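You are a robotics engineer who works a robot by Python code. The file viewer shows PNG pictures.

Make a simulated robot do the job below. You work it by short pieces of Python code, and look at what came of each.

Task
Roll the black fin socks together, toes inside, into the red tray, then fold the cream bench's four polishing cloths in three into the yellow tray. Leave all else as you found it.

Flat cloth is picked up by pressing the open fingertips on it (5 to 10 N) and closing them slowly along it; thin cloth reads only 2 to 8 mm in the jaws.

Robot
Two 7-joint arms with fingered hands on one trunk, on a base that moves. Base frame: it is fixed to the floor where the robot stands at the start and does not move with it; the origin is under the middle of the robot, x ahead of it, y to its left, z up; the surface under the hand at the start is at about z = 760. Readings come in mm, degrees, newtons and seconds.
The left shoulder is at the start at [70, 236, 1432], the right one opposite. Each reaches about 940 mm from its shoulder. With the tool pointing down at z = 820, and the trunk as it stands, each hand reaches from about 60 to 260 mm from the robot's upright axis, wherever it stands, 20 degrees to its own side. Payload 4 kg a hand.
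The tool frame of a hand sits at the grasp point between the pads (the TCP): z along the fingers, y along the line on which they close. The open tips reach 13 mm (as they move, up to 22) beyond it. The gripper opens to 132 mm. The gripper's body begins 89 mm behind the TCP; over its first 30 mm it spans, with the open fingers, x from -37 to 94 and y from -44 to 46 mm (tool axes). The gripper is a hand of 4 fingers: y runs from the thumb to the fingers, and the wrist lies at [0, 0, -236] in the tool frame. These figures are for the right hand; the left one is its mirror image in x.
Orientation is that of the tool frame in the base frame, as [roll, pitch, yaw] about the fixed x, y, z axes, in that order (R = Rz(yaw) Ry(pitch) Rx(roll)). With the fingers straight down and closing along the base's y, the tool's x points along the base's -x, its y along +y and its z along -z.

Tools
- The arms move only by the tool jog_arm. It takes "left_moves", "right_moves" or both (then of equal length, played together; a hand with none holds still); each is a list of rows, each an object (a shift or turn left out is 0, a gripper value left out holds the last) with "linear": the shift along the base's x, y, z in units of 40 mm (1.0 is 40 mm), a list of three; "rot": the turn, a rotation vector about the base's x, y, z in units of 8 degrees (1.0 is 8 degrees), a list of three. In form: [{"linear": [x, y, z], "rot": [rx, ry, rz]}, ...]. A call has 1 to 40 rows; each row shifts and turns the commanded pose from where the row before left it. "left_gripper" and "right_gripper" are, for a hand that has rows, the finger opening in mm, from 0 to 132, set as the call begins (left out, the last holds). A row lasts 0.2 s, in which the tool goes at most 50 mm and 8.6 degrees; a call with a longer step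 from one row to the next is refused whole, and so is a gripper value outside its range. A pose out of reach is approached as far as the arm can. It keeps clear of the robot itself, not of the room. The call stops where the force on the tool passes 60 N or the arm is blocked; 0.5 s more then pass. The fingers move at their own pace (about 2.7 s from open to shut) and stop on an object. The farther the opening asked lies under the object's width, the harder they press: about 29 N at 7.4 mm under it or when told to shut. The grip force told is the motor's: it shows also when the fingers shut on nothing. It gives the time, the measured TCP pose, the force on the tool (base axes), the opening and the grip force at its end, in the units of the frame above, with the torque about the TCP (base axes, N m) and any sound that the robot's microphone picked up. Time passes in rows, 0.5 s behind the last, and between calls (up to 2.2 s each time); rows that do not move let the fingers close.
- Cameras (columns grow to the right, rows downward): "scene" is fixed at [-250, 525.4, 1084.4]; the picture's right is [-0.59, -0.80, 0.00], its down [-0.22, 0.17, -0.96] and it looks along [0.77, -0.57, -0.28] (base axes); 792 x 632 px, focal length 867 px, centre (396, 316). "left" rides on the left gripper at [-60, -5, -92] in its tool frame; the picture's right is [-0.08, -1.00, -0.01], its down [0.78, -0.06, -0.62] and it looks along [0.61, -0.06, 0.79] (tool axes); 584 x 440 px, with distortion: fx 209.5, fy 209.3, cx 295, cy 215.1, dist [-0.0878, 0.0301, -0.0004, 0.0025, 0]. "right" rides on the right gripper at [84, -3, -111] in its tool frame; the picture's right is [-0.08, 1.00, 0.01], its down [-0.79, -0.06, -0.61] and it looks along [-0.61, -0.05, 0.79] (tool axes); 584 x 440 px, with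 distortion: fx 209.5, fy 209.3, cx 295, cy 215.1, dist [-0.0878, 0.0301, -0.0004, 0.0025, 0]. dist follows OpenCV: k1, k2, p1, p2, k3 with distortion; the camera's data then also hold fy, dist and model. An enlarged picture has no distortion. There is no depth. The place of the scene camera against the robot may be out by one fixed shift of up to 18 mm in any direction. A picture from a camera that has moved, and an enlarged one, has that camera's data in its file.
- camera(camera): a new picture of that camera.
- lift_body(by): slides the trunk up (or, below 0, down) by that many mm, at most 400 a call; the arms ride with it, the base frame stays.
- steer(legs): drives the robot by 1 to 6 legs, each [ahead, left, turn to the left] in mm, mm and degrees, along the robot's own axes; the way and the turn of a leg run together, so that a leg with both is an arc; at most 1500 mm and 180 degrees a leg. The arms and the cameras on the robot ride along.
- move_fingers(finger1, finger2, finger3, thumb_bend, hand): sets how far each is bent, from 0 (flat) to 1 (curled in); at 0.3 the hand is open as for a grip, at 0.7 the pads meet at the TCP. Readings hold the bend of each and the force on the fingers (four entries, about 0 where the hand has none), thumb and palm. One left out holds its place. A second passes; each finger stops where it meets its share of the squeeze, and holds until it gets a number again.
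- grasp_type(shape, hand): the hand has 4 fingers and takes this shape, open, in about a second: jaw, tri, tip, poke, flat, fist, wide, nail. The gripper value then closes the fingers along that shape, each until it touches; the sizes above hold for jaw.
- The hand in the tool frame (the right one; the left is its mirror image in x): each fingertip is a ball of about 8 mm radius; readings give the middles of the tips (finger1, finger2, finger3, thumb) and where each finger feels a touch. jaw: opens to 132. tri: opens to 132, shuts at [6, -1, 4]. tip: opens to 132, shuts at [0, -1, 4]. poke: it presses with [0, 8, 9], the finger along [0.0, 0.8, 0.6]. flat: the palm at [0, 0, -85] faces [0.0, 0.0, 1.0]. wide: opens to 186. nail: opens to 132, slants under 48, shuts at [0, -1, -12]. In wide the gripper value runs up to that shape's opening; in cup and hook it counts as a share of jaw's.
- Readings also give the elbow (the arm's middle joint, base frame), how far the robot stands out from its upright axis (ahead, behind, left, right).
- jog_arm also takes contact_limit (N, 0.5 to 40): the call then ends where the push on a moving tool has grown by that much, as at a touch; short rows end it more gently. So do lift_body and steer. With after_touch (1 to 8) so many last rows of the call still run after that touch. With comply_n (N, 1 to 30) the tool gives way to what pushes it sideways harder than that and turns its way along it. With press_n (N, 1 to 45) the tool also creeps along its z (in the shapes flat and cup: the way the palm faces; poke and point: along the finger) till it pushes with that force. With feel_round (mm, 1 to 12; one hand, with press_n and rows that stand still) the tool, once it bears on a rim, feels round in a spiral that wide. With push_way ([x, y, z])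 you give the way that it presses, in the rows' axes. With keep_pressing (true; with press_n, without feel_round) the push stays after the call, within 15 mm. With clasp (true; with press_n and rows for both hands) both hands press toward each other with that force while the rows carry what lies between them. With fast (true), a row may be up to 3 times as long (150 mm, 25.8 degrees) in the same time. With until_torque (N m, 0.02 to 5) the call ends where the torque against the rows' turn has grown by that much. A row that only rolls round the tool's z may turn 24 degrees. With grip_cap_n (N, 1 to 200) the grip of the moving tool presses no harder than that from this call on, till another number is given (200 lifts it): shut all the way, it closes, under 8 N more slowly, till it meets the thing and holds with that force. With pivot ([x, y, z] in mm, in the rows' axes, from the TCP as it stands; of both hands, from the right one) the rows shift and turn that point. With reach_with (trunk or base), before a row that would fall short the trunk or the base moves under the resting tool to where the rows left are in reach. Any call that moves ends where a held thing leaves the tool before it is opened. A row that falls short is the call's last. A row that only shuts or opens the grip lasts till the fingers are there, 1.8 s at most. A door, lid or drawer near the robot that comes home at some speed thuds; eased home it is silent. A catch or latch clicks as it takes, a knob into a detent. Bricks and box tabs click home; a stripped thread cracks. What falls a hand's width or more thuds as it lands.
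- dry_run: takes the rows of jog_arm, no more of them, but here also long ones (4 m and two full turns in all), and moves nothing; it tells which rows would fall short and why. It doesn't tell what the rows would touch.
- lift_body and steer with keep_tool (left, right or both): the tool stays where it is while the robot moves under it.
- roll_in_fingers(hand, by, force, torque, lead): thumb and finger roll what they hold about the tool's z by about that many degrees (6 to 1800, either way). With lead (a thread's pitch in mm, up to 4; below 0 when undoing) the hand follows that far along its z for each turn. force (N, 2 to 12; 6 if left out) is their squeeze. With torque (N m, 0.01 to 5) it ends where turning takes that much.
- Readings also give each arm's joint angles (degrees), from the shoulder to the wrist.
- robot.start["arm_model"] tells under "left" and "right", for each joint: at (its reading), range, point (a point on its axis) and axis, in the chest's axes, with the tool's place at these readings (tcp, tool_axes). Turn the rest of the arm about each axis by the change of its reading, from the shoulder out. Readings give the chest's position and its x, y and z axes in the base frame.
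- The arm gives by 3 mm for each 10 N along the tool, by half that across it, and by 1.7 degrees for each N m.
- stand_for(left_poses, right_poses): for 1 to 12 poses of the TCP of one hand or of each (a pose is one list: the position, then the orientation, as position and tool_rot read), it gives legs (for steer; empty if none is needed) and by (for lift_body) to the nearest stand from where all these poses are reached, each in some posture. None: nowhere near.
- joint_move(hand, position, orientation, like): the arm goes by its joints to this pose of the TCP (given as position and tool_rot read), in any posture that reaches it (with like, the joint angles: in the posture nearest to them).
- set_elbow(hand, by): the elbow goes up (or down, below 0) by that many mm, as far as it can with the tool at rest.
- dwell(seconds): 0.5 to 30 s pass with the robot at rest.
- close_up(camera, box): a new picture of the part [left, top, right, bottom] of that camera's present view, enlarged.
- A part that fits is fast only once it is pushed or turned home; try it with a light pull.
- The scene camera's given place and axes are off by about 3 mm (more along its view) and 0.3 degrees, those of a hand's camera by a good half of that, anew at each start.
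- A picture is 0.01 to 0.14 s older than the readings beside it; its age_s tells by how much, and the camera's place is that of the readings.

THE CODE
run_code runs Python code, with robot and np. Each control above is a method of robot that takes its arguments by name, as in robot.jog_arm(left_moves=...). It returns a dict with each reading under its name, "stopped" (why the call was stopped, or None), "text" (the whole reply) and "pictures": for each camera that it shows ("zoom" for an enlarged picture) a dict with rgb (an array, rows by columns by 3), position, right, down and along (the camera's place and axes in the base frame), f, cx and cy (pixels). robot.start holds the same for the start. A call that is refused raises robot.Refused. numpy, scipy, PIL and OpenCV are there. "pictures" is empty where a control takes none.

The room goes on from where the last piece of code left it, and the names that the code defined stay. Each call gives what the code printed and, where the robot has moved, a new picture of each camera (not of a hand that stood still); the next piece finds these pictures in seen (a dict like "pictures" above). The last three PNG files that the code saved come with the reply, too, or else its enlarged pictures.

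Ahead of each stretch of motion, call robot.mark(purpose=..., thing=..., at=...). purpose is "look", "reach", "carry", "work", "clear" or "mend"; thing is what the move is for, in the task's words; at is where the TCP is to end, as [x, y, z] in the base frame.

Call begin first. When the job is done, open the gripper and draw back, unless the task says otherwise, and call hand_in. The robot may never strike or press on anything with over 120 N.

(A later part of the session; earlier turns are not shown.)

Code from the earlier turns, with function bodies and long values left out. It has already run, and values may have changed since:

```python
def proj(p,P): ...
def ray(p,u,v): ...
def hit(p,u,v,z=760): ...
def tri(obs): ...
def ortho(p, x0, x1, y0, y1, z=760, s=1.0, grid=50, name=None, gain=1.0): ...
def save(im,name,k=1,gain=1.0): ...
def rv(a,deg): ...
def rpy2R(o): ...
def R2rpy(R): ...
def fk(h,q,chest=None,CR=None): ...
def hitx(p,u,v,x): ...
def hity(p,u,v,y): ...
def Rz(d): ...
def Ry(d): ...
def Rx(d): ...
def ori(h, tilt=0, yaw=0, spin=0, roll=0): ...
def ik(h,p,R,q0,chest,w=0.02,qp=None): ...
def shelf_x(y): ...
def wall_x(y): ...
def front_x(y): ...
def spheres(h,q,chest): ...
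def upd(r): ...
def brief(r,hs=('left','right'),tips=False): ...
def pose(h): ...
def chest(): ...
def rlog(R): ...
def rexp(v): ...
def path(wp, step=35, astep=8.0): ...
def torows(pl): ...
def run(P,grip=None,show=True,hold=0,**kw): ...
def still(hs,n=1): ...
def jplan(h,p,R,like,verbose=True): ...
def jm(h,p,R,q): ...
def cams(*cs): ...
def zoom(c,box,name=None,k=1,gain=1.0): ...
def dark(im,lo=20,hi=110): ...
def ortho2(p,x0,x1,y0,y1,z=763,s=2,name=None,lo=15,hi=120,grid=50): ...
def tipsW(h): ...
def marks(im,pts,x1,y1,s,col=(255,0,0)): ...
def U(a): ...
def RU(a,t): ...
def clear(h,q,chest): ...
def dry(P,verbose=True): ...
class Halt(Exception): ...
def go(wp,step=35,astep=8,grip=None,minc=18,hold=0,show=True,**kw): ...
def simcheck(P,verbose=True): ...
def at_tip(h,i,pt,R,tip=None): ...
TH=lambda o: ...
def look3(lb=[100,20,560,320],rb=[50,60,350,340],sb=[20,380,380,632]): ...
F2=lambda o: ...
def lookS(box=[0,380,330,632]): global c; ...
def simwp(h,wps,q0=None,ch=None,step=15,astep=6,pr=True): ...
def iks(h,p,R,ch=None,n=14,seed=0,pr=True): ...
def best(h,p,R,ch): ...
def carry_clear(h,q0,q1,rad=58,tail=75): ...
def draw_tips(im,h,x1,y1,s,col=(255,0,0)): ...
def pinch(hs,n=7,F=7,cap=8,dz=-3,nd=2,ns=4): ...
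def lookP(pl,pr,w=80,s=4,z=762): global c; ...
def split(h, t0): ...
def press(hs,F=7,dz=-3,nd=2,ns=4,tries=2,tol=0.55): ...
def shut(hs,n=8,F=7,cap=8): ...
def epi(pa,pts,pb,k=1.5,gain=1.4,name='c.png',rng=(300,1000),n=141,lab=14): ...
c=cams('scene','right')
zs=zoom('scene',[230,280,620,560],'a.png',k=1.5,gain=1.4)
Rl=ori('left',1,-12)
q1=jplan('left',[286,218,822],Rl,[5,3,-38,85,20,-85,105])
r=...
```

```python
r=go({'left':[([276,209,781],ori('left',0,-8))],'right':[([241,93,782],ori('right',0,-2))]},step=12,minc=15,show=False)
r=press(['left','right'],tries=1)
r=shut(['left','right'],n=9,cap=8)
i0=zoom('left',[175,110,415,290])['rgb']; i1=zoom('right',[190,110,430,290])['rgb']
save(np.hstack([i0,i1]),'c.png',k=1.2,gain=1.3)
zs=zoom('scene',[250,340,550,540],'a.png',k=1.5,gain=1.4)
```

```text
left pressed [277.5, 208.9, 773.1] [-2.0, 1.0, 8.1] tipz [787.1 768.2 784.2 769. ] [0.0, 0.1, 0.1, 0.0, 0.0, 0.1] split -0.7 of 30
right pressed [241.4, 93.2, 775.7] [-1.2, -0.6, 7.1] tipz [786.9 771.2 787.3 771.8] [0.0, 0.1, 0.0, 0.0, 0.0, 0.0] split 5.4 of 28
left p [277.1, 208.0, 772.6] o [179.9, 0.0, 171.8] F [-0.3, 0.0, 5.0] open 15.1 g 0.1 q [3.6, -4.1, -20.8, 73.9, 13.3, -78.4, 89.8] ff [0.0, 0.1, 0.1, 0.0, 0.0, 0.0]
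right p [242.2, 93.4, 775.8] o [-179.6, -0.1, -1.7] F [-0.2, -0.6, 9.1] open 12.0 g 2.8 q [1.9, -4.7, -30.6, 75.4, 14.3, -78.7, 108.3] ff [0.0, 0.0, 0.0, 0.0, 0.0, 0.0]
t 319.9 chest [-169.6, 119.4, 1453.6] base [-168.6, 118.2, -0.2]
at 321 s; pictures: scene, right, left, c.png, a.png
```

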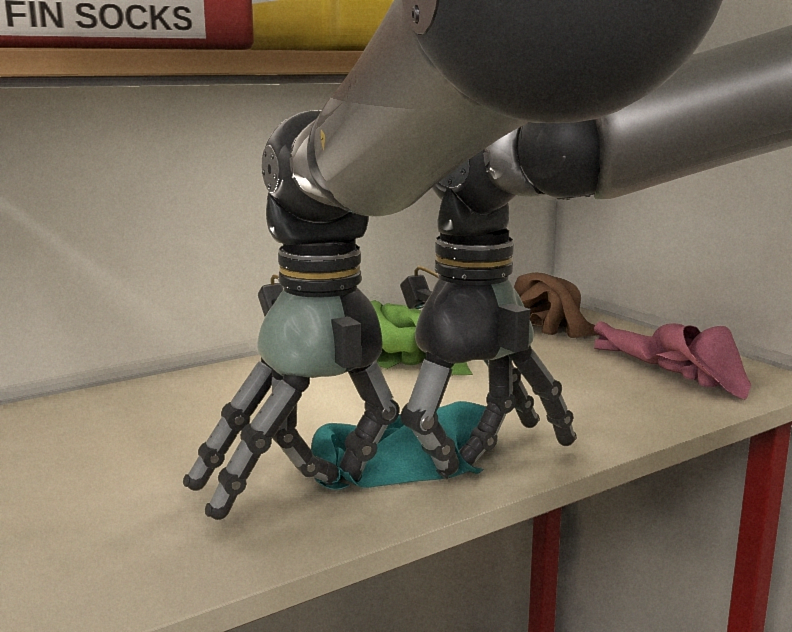

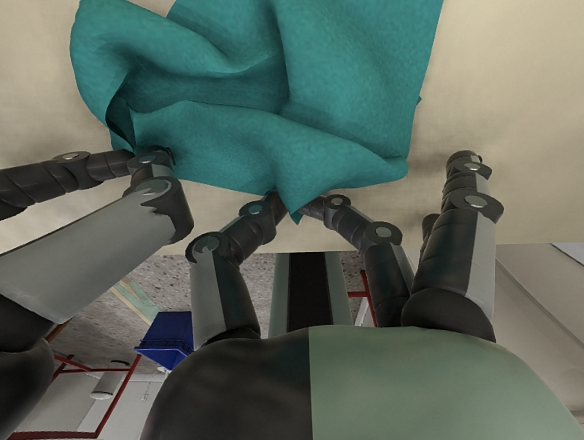

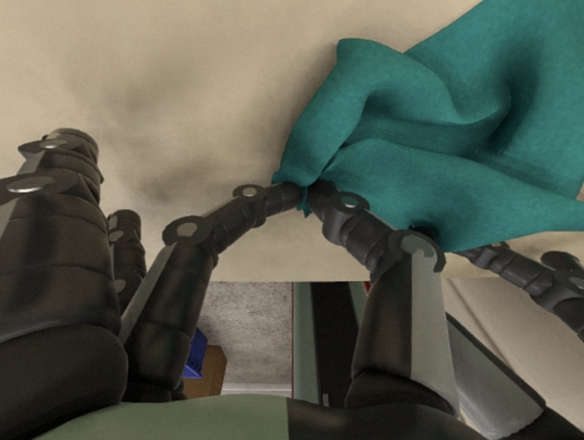

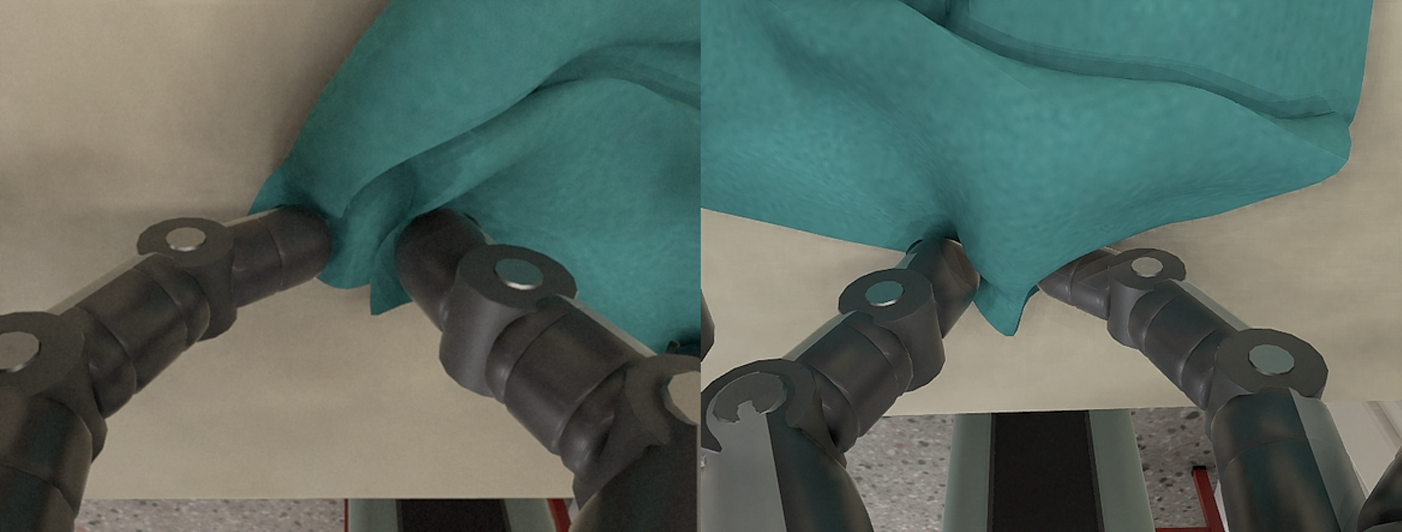

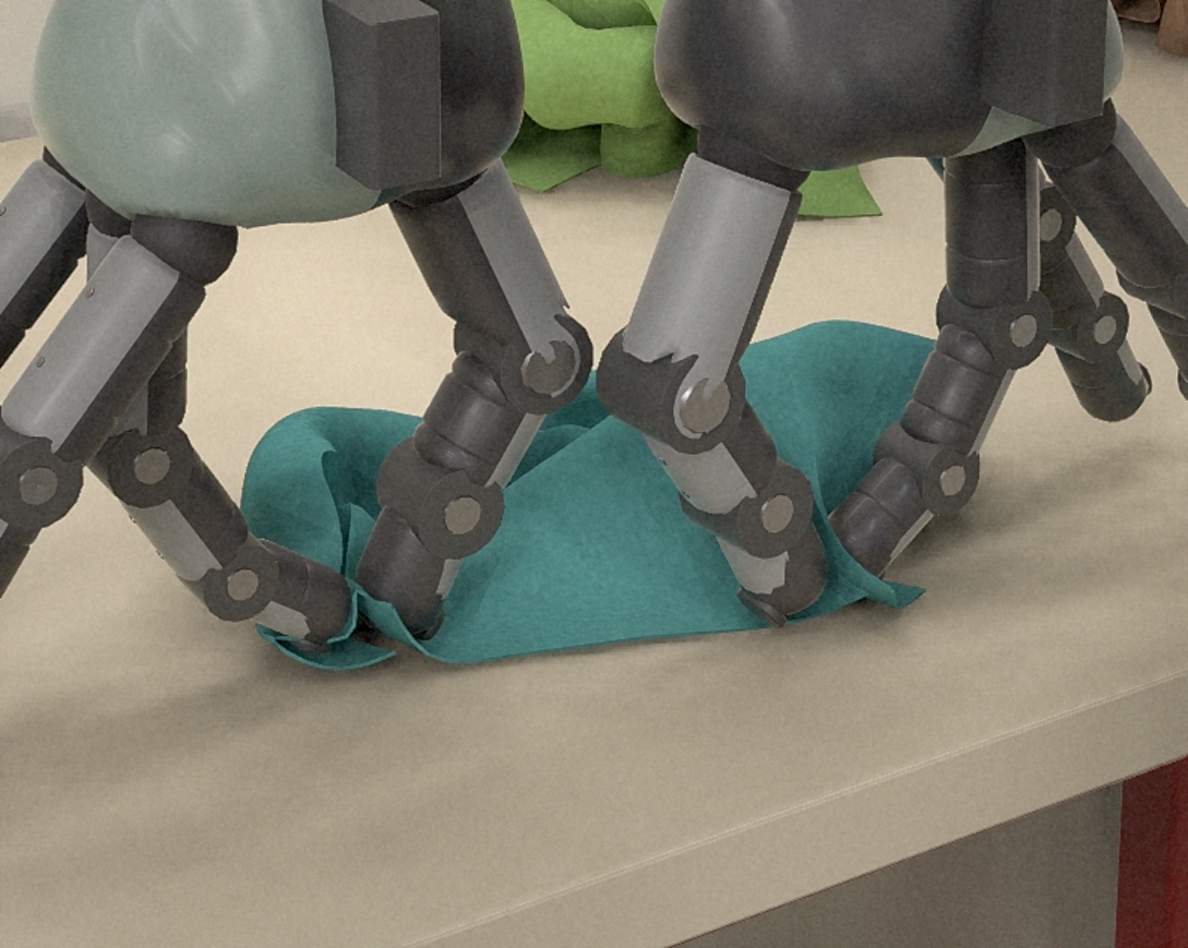

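```python
robot.mark(purpose='work',thing='teal polishing cloth',at=[240,160,1015])
wl=[([275,210,805],ori('left',3,-10)),([258,216,900],ori('left',18,-16)),([243,221,1015],ori('left',35,-18))]
wr=[([246,93,807],ori('right',3,2)),([244,96,900],ori('right',18,20)),([237,100,1015],ori('right',35,28))]
simwp('left',wl,step=25); simwp('right',wr,step=25)
r=go({'left':wl,'right':wr},step=[14,24,26],astep=6,minc=15)
print(r['left_elbow'],r['right_elbow'])
zs=zoom('scene',[200,60,620,480],'a.png',k=1.6,gain=1.5)
```

```text
[275. 210. 805.] q [  1.  -2. -23.  83.  14. -81.  89.] err 0.0 (71, 'wrist-shelf') aa 28 elbow [ -68.  332. 1107.]
[258. 216. 900.] q [-11.   7. -26. 110.  14. -80.  87.] err 0.0 (87, 'wrist-shelf') aa 32 elbow [-140.  381. 1108.]
[ 243.  221. 1015.] q [-18.  18. -31. 133.  19. -74.  89.] err 0.0 (22, 'fore-scenecam') aa 46 elbow [-179.  449. 1127.]
[246.  93. 807.] q [  1.  -1. -34.  83.  15. -82. 108.] err 0.0 (94, 'wrist-shelf') aa 29 elbow [ -68.  -90. 1108.]
[244.  96. 900.] q [ -4.  10. -41. 107.  11. -81. 102.] err 0.0 (72, 'cam-shelf') aa 28 elbow [-101. -157. 1108.]
[ 237.  100. 1015.] q [ -7.  21. -45. 129.  11. -76. 101.] err 0.0 (49, 'fore-rwall') aa 39 elbow [-117. -221. 1122.]
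left rows 13 end q [-18.  18. -31. 133.  19. -74.  89.] maxerr 0.0 min clear (22, 'fore-scenecam', 13)
right rows 13 end q [ -7.  21. -45. 129.  11. -76. 101.] maxerr 0.0 min clear (49, 'fore-rwall', 13)
arm-arm 28 ('wrist', 'wrist', 1) start 27
left p [242.1, 222.9, 1011.7] o [179.8, 34.7, 161.9] F [0.3, -1.1, 0.3] open 9.2 g 8.1 q [-18.5, 18.5, -31.0, 132.9, 19.2, -73.5, 88.8] ff [0.0, 0.0, 0.0, 0.0, 0.0, 0.0]
right p [235.6, 99.1, 1011.8] o [-180.0, -34.7, 27.7] F [0.1, 0.8, -0.1] open 5.2 g 7.9 q [-5.3, 23.0, -46.5, 128.7, 10.7, -75.8, 104.1] ff [0.1, 0.0, 0.1, 0.0, 0.0, 0.2]
t 324.6 chest [-169.5, 119.4, 1454.0] base [-168.6, 118.2, -0.2]
[-182.1, 450.1, 1128.0] [-110.1, -231.0, 1125.0]
at 325 s; pictures: scene, right, left, a.png
```

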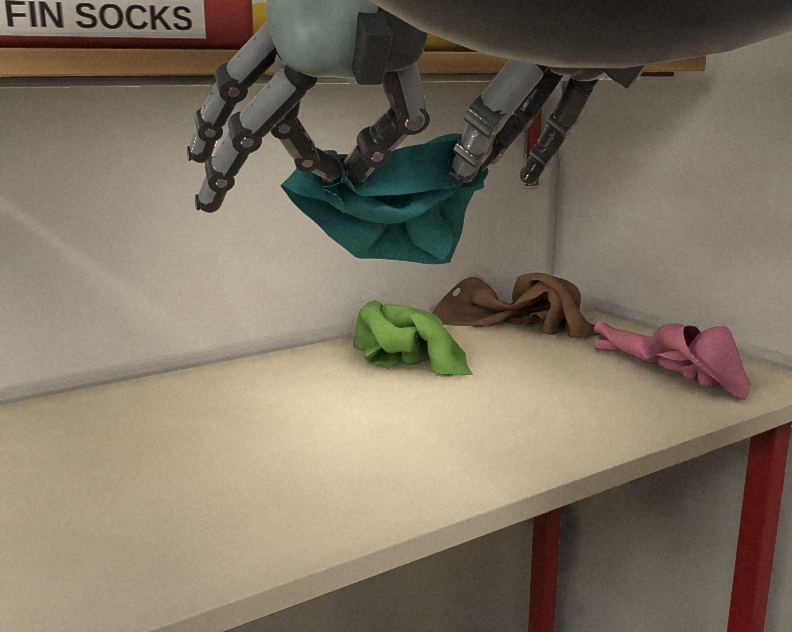

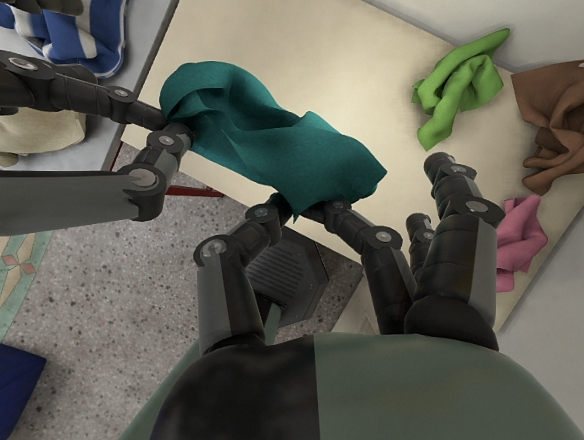

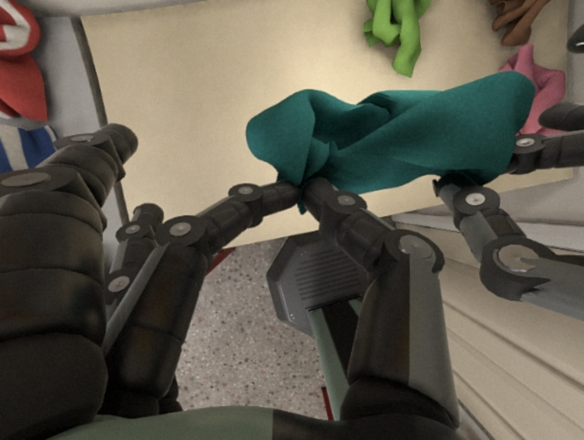

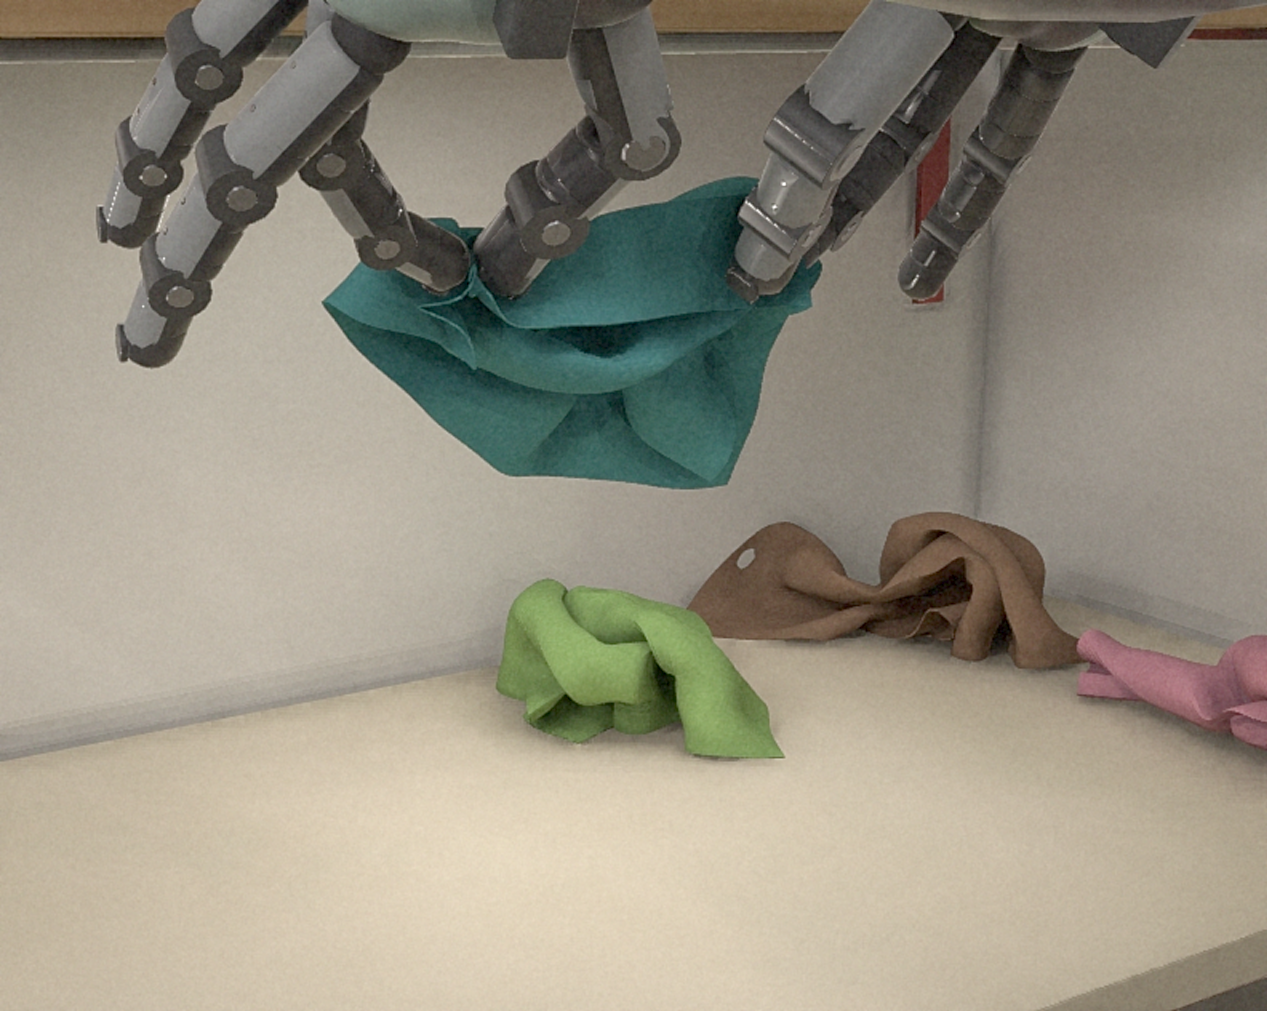

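```python
zs=zoom('scene',[270,110,510,290],'a.png',k=1.7,gain=1.9)
zr=zoom('right',[140,40,410,250],'b.png',k=2,gain=1.6)
zl=zoom('left',[230,40,560,260],'c.png',k=2,gain=1.6)
```

```text
at 325 s; pictures: a.png, b.png, c.png
```

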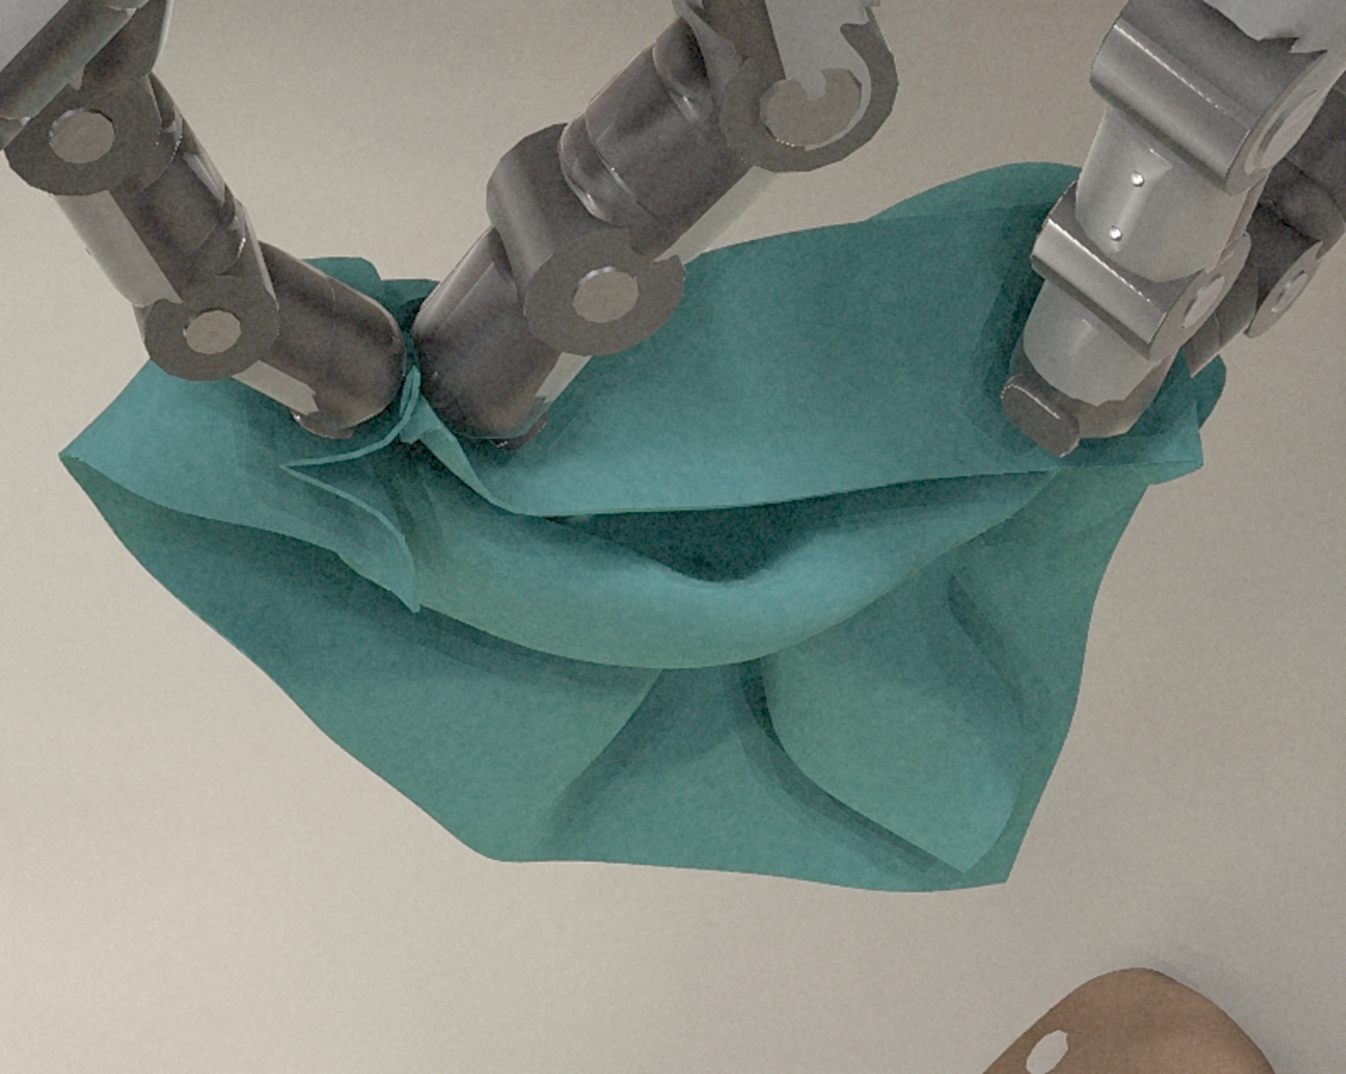

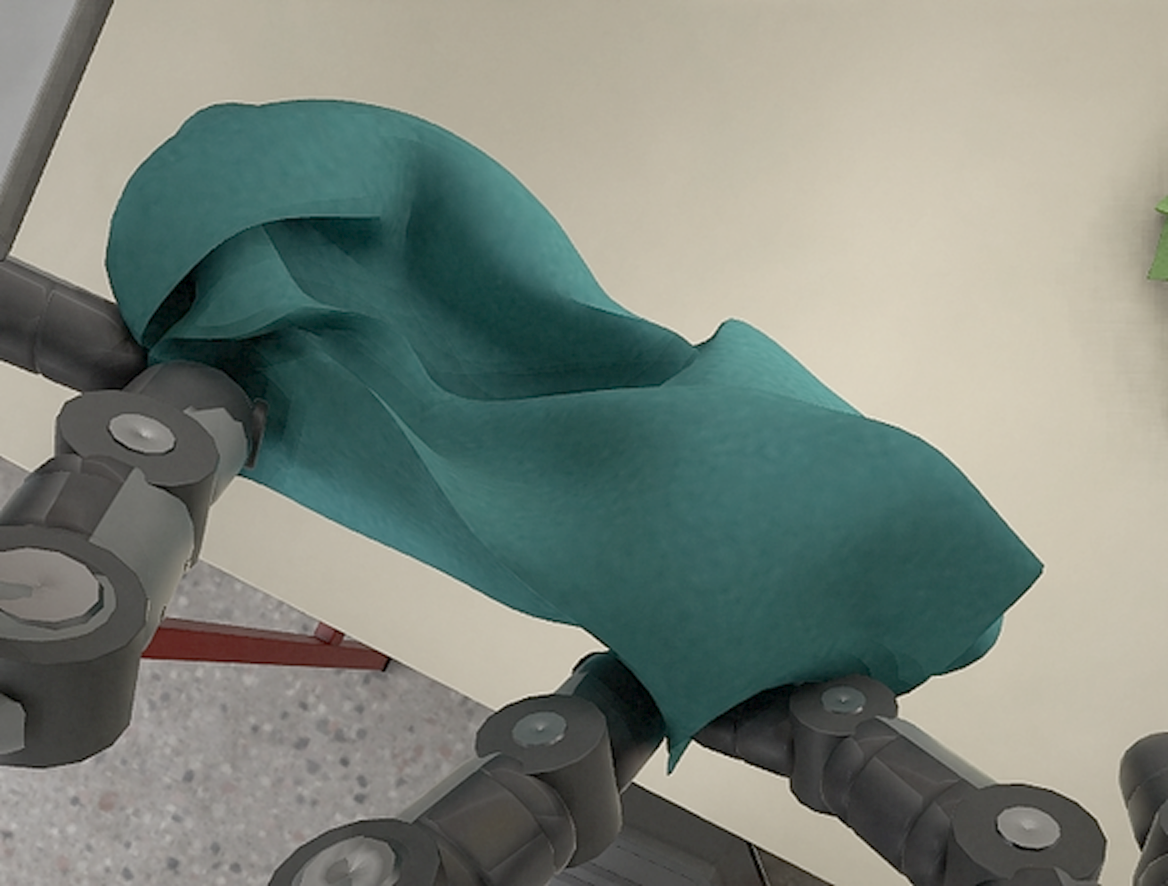

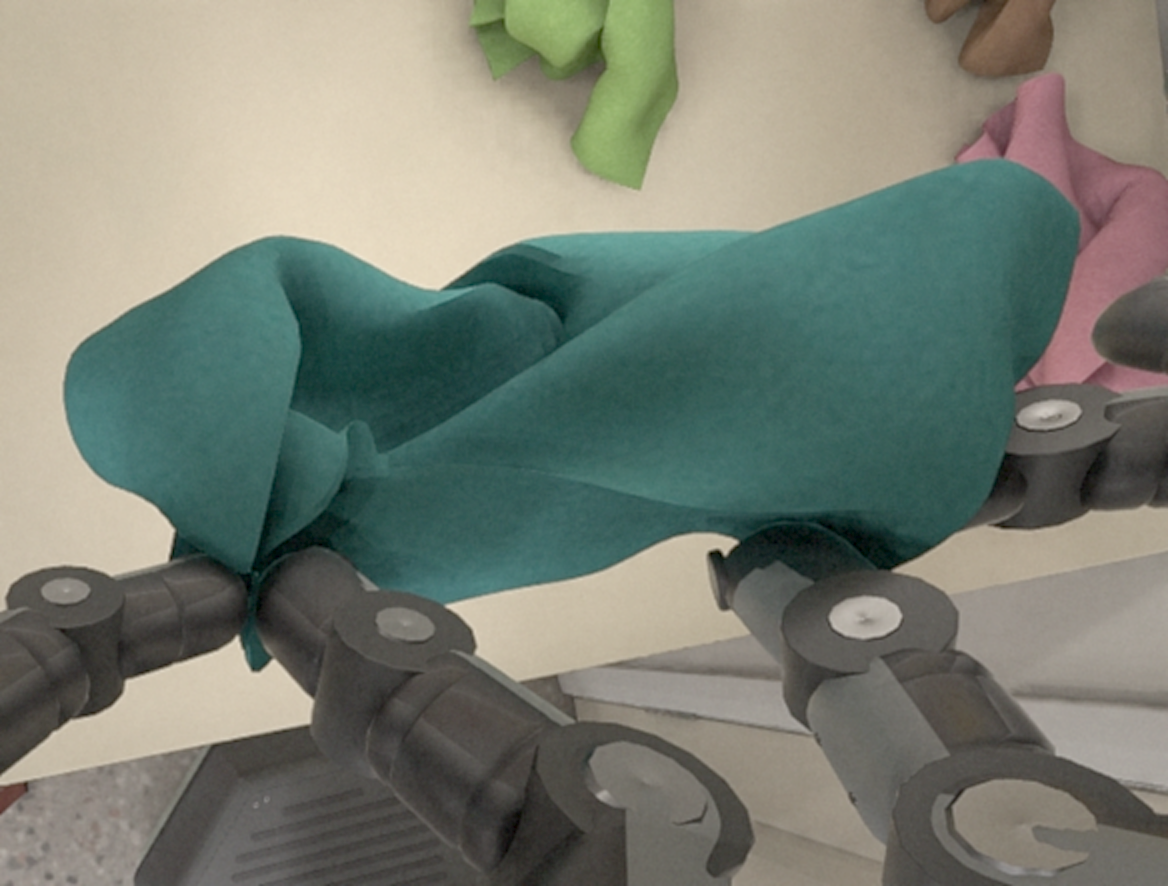

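```python
robot.mark(purpose='mend',thing='teal polishing cloth',at=[275,200,1085])
wl=[([250,220,1018],ori('left',36,-19)),([262,212,1040],ori('left',39,-22)),([280,200,1085],ori('left',44,-24))]
wr=[([233,97,1014],None),([232,70,1010],ori('right',37,25)),([250,20,975],ori('right',42,22))]
simwp('left',wl,step=25); simwp('right',wr,step=25)
r=upd(robot.jog_arm(**still(['right'],3),right_gripper=45))
r=go({'left':wl,'right':wr},step=[6,14,20],astep=6,minc=15)
print(r['left_elbow'],r['right_elbow'])
```

```text
[ 250.  220. 1018.] q [-20.  14. -26. 133.  14. -73.  87.] err 0.0 (34, 'fore-scenecam') aa 70 elbow [-192.  423. 1125.]
[ 262.  212. 1040.] q [-23.   4. -18. 134.   2. -73.  83.] err 0.0 (52, 'fore-scenecam') aa 63 elbow [-207.  367. 1122.]
[ 280.  200. 1085.] q [-22.  -6. -13. 137.  -6. -74.  79.] err 0.0 (102, 'fore-scenecam') aa 61 elbow [-202.  309. 1124.]
Traceback (most recent call last):
  File "code145", line 4, in <module>
    simwp('left',wl,step=25); simwp('right',wr,step=25)
                              ~~~~~^^^^^^^^^^^^^^^^^^^^
  File "code85", line 7, in simwp
    p=np.array(p,float); w=rlog(R@R0.T); n=int(max(1,np.ceil(np.linalg.norm(p-p0)/step),np.ceil(np.degrees(np.linalg.norm(w))/astep)))
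                                ~^~~~~
ValueError: matmul: Input operand 0 does not have enough dimensions (has 0, gufunc core with signature (n?,k),(k,m?)->(n?,m?) requires 1)
at 325 s; pictures: none, as the robot has not moved
```

```python
wr=[([233,97,1014],ori('right',35,27)),([232,70,1010],ori('right',37,25)),([250,20,975],ori('right',42,22))]
simwp('right',wr,step=25)
r=upd(robot.jog_arm(**still(['right'],3),right_gripper=45))
r=go({'left':wl,'right':wr},step=[6,14,20],astep=6,minc=15)
print(r['left_elbow'],r['right_elbow'])
```

```text
[ 233.   97. 1014.] q [ -4.  25. -48. 129.  12. -76. 105.] err 0.0 (31, 'fore-rwall') aa 76 elbow [-104. -239. 1128.]
[ 232.   70. 1010.] q [ -8.  28. -45. 131.  13. -71. 106.] err 0.0 (10, 'fore-rwall') aa 90 elbow [-125. -260. 1138.]
[250.  20. 975.] q [-15.  33. -37. 126.   7. -56. 113.] err 0.0 (-21, 'fore-rwall') aa 121 elbow [-153. -291. 1157.]
left rows 8 end q [-22.  -6. -13. 137.  -6. -74.  79.] maxerr 0.0 min clear (27, 'fore-scenecam', 1)
right rows 8 end q [-15.  33. -37. 126.   6. -56. 113.] maxerr 0.0 min clear (-20, 'fore-rwall', 8)
left rows 8 end q [-22.  -6. -13. 137.  -6. -74.  79.] maxerr 0.0 min clear (27, 'fore-scenecam', 1)
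right rows 8 end q [-15.  33. -37. 126.   6. -56. 113.] maxerr 0.0 min clear (-20, 'fore-rwall', 8)
Traceback (most recent call last):
  File "code146", line 4, in <module>
    r=go({'left':wl,'right':wr},step=[6,14,20],astep=6,minc=15)
  File "code32", line 41, in go
    if W<minc: simcheck(P); raise Halt('clearance %s'%W)
                            ^^^^^^^^^^^^^^^^^^^^^^^^^^^^
Halt: clearance -20
at 327 s; pictures: scene, right
```

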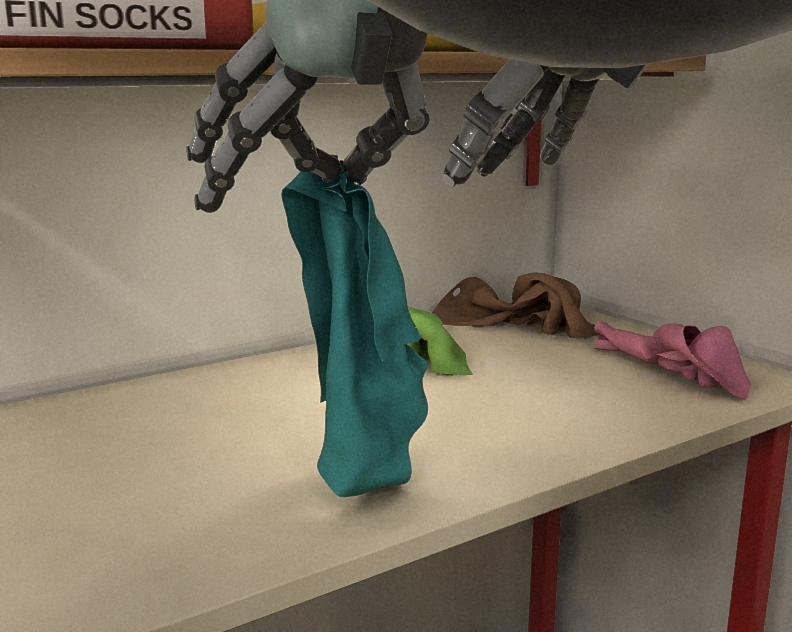

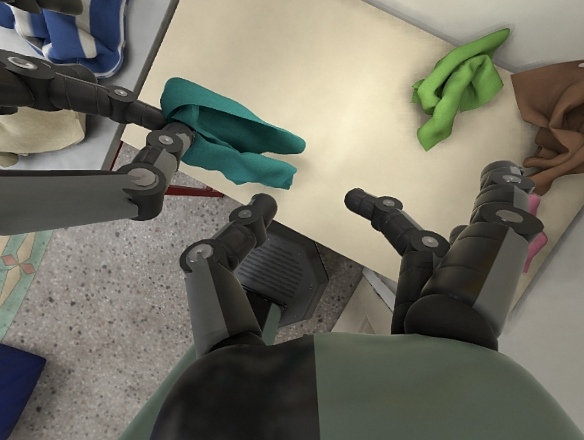

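```python
zs=zoom('scene',[210,150,530,510],'a.png',k=1.7,gain=1.8)
zr=zoom('right',[130,50,350,220],'b.png',k=2,gain=1.6)
zl=zoom('left',[200,70,420,260],'c.png',k=1.8,gain=1.6)
```

```text
at 330 s; pictures: a.png, b.png, c.png
```

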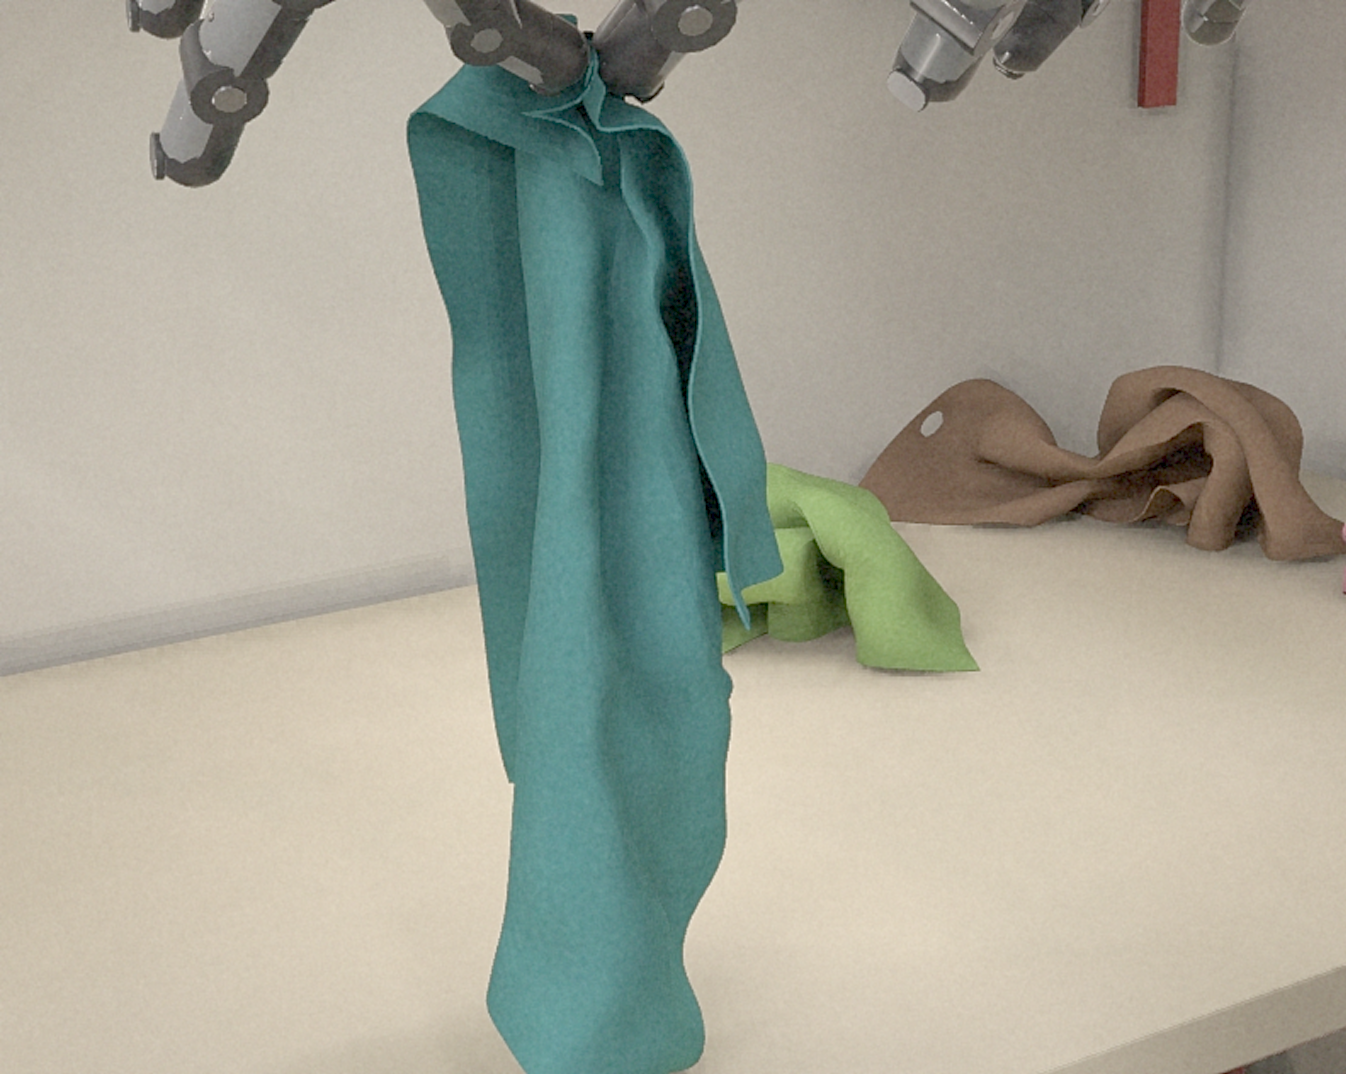

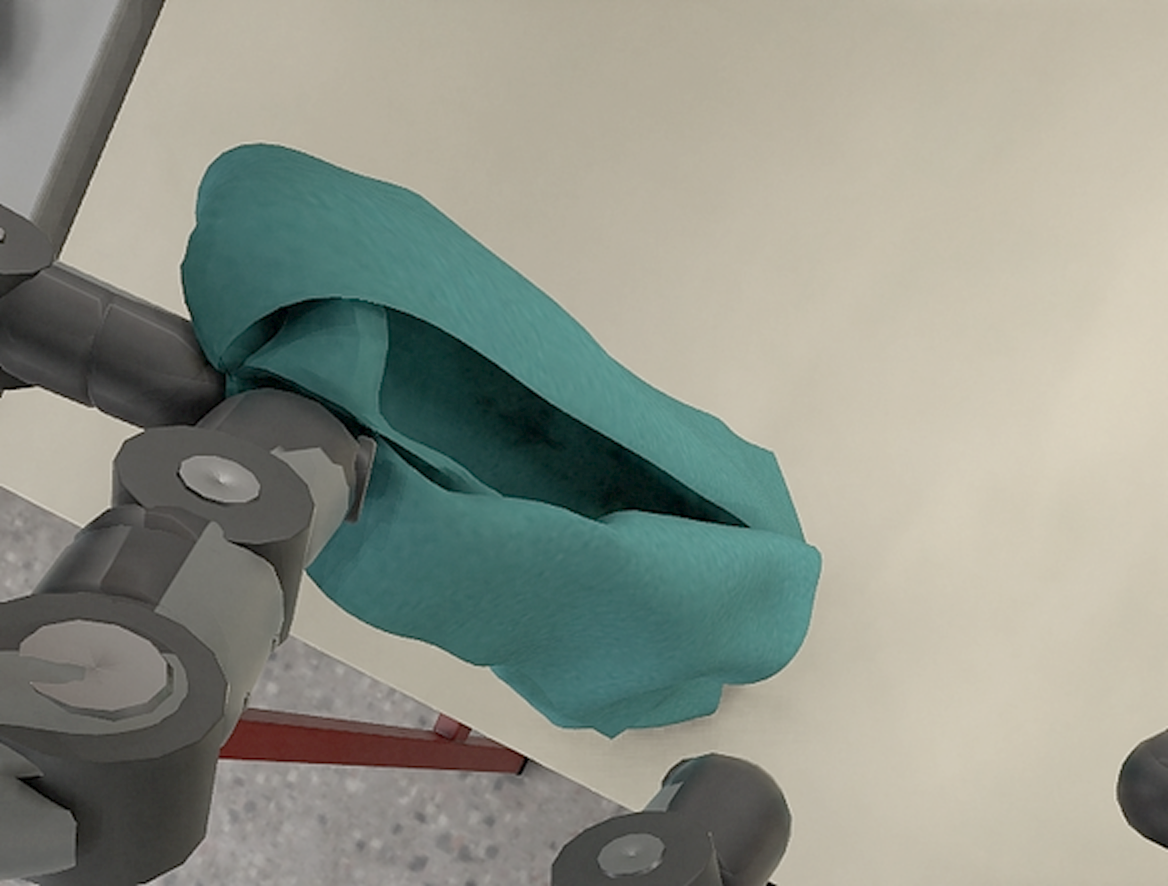

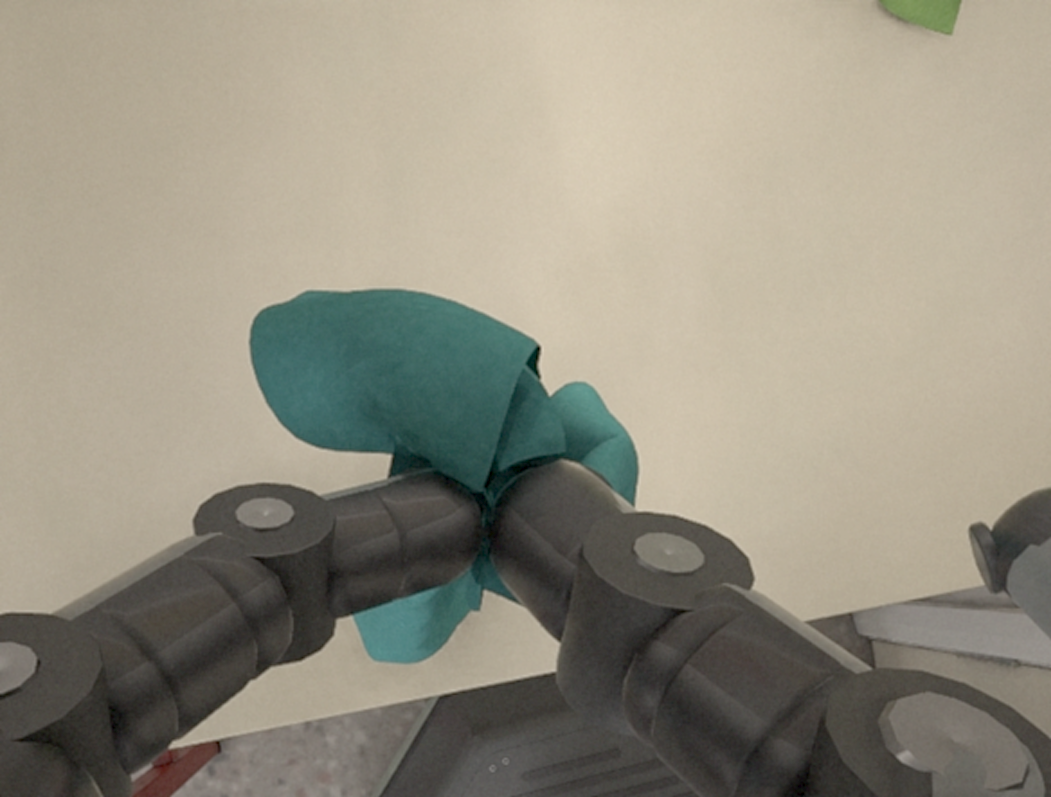

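```python
C3=tri([(zs,748/1.7,628/1.7),(zr,610/2,738/2)]); print('C3',C3)
print('flap fold',tri([(zs,783/1.7,573/1.7),(zr,818/2,552/2)]))
print('edge',tri([(zs,728/1.7,560/1.7),(zr,555/2,725/2)]),tri([(zs,692/1.7,400/1.7),(zr,490/2,665/2)]))
print('body',tri([(zs,705/1.7,1040/1.7),(zr,718/2,712/2)]))
print('left tips in scene',proj(zs,tipsW('left')[[1,3]])*1.7,'right tips',proj(zs,tipsW('right')[[1,3]])*1.7)
print('left tips in right',proj(zr,tipsW('left')[[1,3]])*2,'right tips',proj(zr,tipsW('right')[[3]])*2)
im=epi(zs,[(748/1.7,628/1.7),(783/1.7,573/1.7),(728/1.7,560/1.7),(722/1.7,640/1.7),(692/1.7,400/1.7)],zr,k=2,name='c.png',rng=(540,700),n=81)
```

```text
C3 (array([214.7, 185.6, 885.9]), [2.346948307518474, 2.3469483075186175])
flap fold (array([272.8, 146.1, 880.6]), [14.783280555667663, 14.783280555667767])
edge (array([213.2, 193. , 904.7]), [2.8477223172414687, 2.847722317241546]) (array([222.1, 196.6, 941.7]), [2.9568873170549423, 2.9568873170549117])
body (array([231.6, 187.2, 772. ]), [2.8209105692588694, 2.8209105692589094])
left tips in scene [[544.2  97.7]
 [620.6  94.9]] right tips [[1004.3   58.2]
 [ 915.7   78.9]]
left tips in right [[203.5 430. ]
 [303.3 509.6]] right tips [[732.6 820.6]]
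at 330 s; pictures: c.png
```

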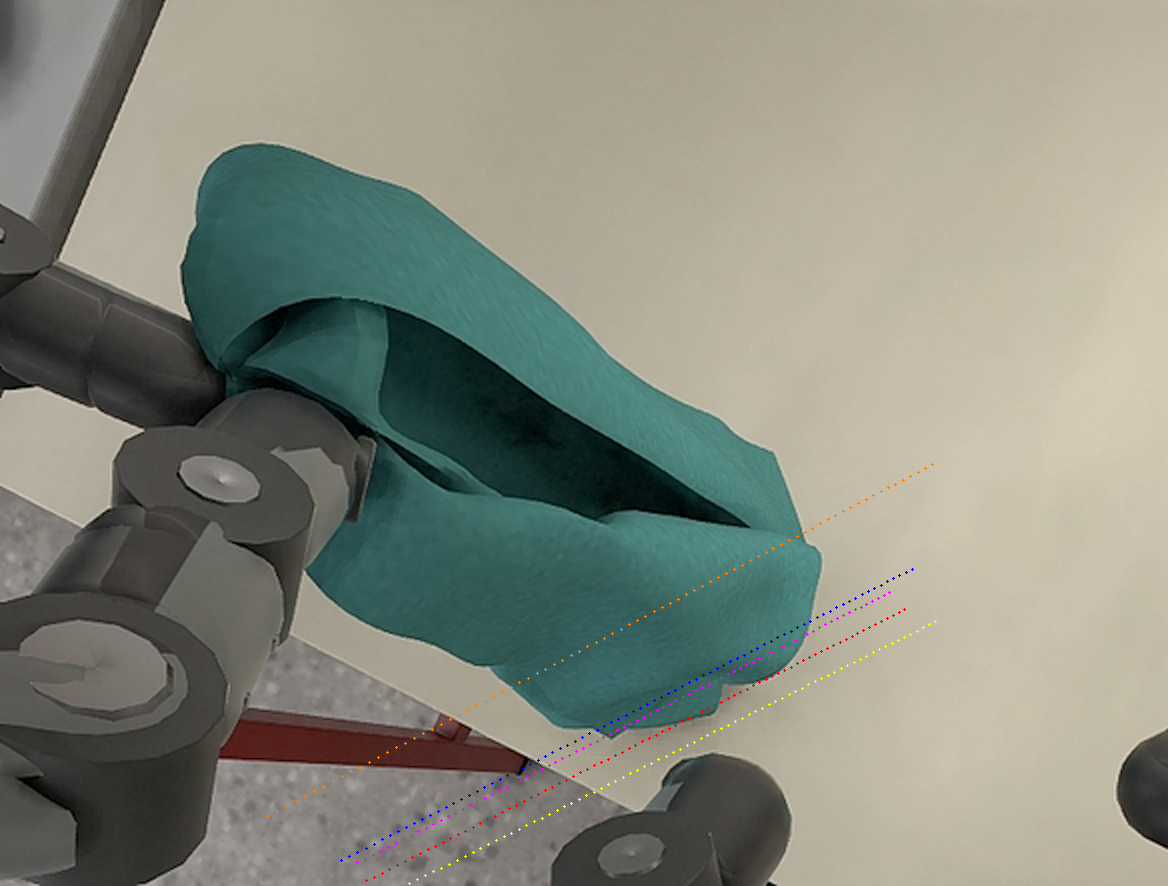

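```python
def spinT(R,a): return R@Rz(a)      # about the tool's own z (fingers' direction); negative = counter-clockwise seen from above
RL=spinT(ori('left',38,-20),-48)
wl=[([288,212,1050],RL)]
simwp('left',wl,step=25)
Rr=ori('right',70,22)
iks('right',[240,140,950],Rr,n=6)
q1=jplan('right',[240,135,945],Rr,[-15,0,-35,110,-10,0,90])
```

```text
[ 288.  212. 1050.] q [-15.   2. -26. 131.  34. -77. 106.] err 0.0 (31, 'fore-scenecam') aa 65 elbow [-162.  352. 1111.]
   [-37.  -9. -19. 106.  -4.  -4.  69.] (183, 'cam-shelf') elb [-282.  -52. 1164.]
   [-37.  -9. -19. 106.  -4.  -4.  69.] (183, 'cam-shelf') elb [-282.  -52. 1164.]
   [-36.  -5. -23. 106.   1.  -4.  72.] (183, 'cam-shelf') elb [-277.  -73. 1157.]
   [-28.   7. -37. 105.  17.  -6.  82.] (127, 'fore-rwall') elb [-243. -143. 1137.]
   [-26.  10. -40. 105.  20.  -6.  84.] (114, 'fore-rwall') elb [-233. -156. 1134.]
   [  1.  26. -80. 102.  53. -17. 105.] (31, 'fore-rwall') elb [ -88. -239. 1128.]
right q [-32.2   1.8 -29.  105.    8.2  -4.1  77.9] err 0.0 0.0 clear (39, 'fore-rwall', np.float64(0.0)) tip zmin 919 arm-arm 54 mid [251.9 131.3 996. ] [260.7 147.4 979.8] [257.9 147.8 962.7]
at 330 s; pictures: none, as the robot has not moved
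```

```python
robot.mark(purpose='work',thing='teal polishing cloth',at=[288,212,1050])
r=go({'left':wl},step=12,astep=8,minc=15)
robot.mark(purpose='reach',thing='teal polishing cloth',at=[300,175,932])
q1=jplan('right',[225,118,945],Rr,[-30,3,-32,105,10,-5,80])
r=jm('right',[225,118,945],Rr,q1); print(r['right_elbow'])
```

```text
left rows 6 end q [-15.   2. -26. 131.  34. -77. 107.] maxerr 0.0 min clear (38, 'fore-scenecam', 1)
left p [288.0, 211.1, 1050.7] o [-149.7, 24.4, -145.1] F [-0.2, -0.1, 0.1] open 9.0 g 8.6 q [-14.7, 2.3, -26.9, 131.5, 35.6, -76.6, 105.7] ff [0.1, 0.1, 0.0, 0.0, 0.0, 0.0]
t 331.6 chest [-169.5, 118.8, 1454.0] base [-168.6, 118.2, -0.2]
right q [-33.6   6.1 -30.5 107.   10.4  -3.2  80.6] err 0.0 0.0 clear (38, 'fore-rwall', np.float64(0.0)) tip zmin 919 arm-arm 52 mid [248.  126.1 994.3] [252.9 137.9 977.2] [246.3 134.4 960.7]
right p [224.5, 117.7, 945.0] o [179.5, -70.0, 22.5] F [-0.2, -0.1, 0.5] open 44.5 g 0.1 q [-34.1, 5.7, -29.8, 107.3, 9.6, -3.2, 79.9] ff [0.1, 0.0, 0.0, 0.1, 0.0, 0.1]
t 334.1 chest [-169.7, 119.4, 1453.6] base [-168.6, 118.2, -0.2]
[-273.1, -135.1, 1151.1]
at 334 s; pictures: scene, right, left
```

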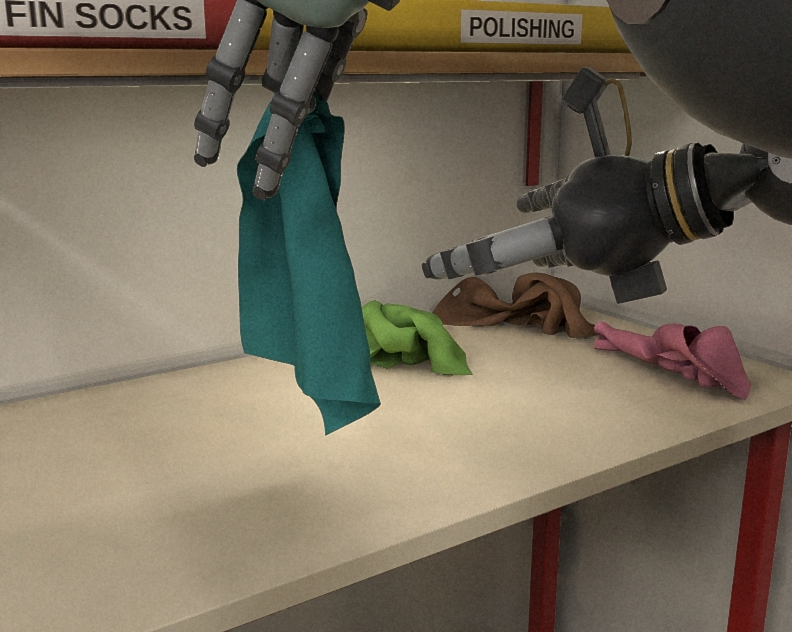

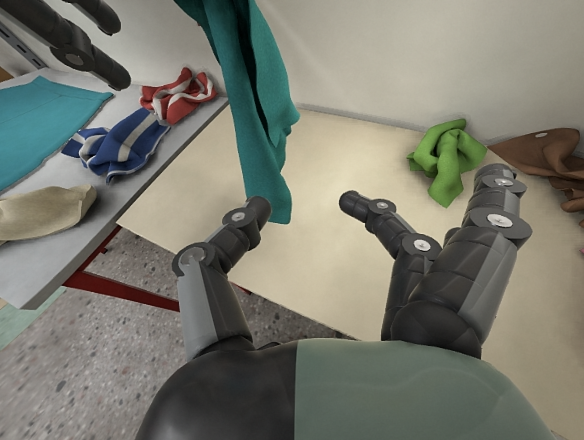

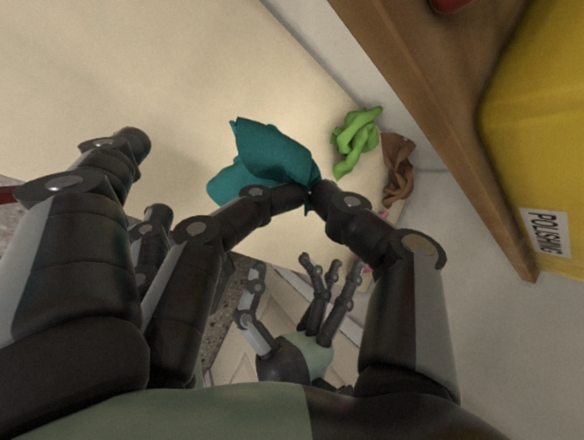

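```python
zs=zoom('scene',[210,100,530,460],'a.png',k=1.7,gain=1.8)
zr=zoom('right',[130,0,430,230],'b.png',k=2,gain=1.6)
zl=zoom('left',[200,70,420,260],'c.png',k=1.8,gain=1.6)
```

```text
at 334 s; pictures: a.png, b.png, c.png
```

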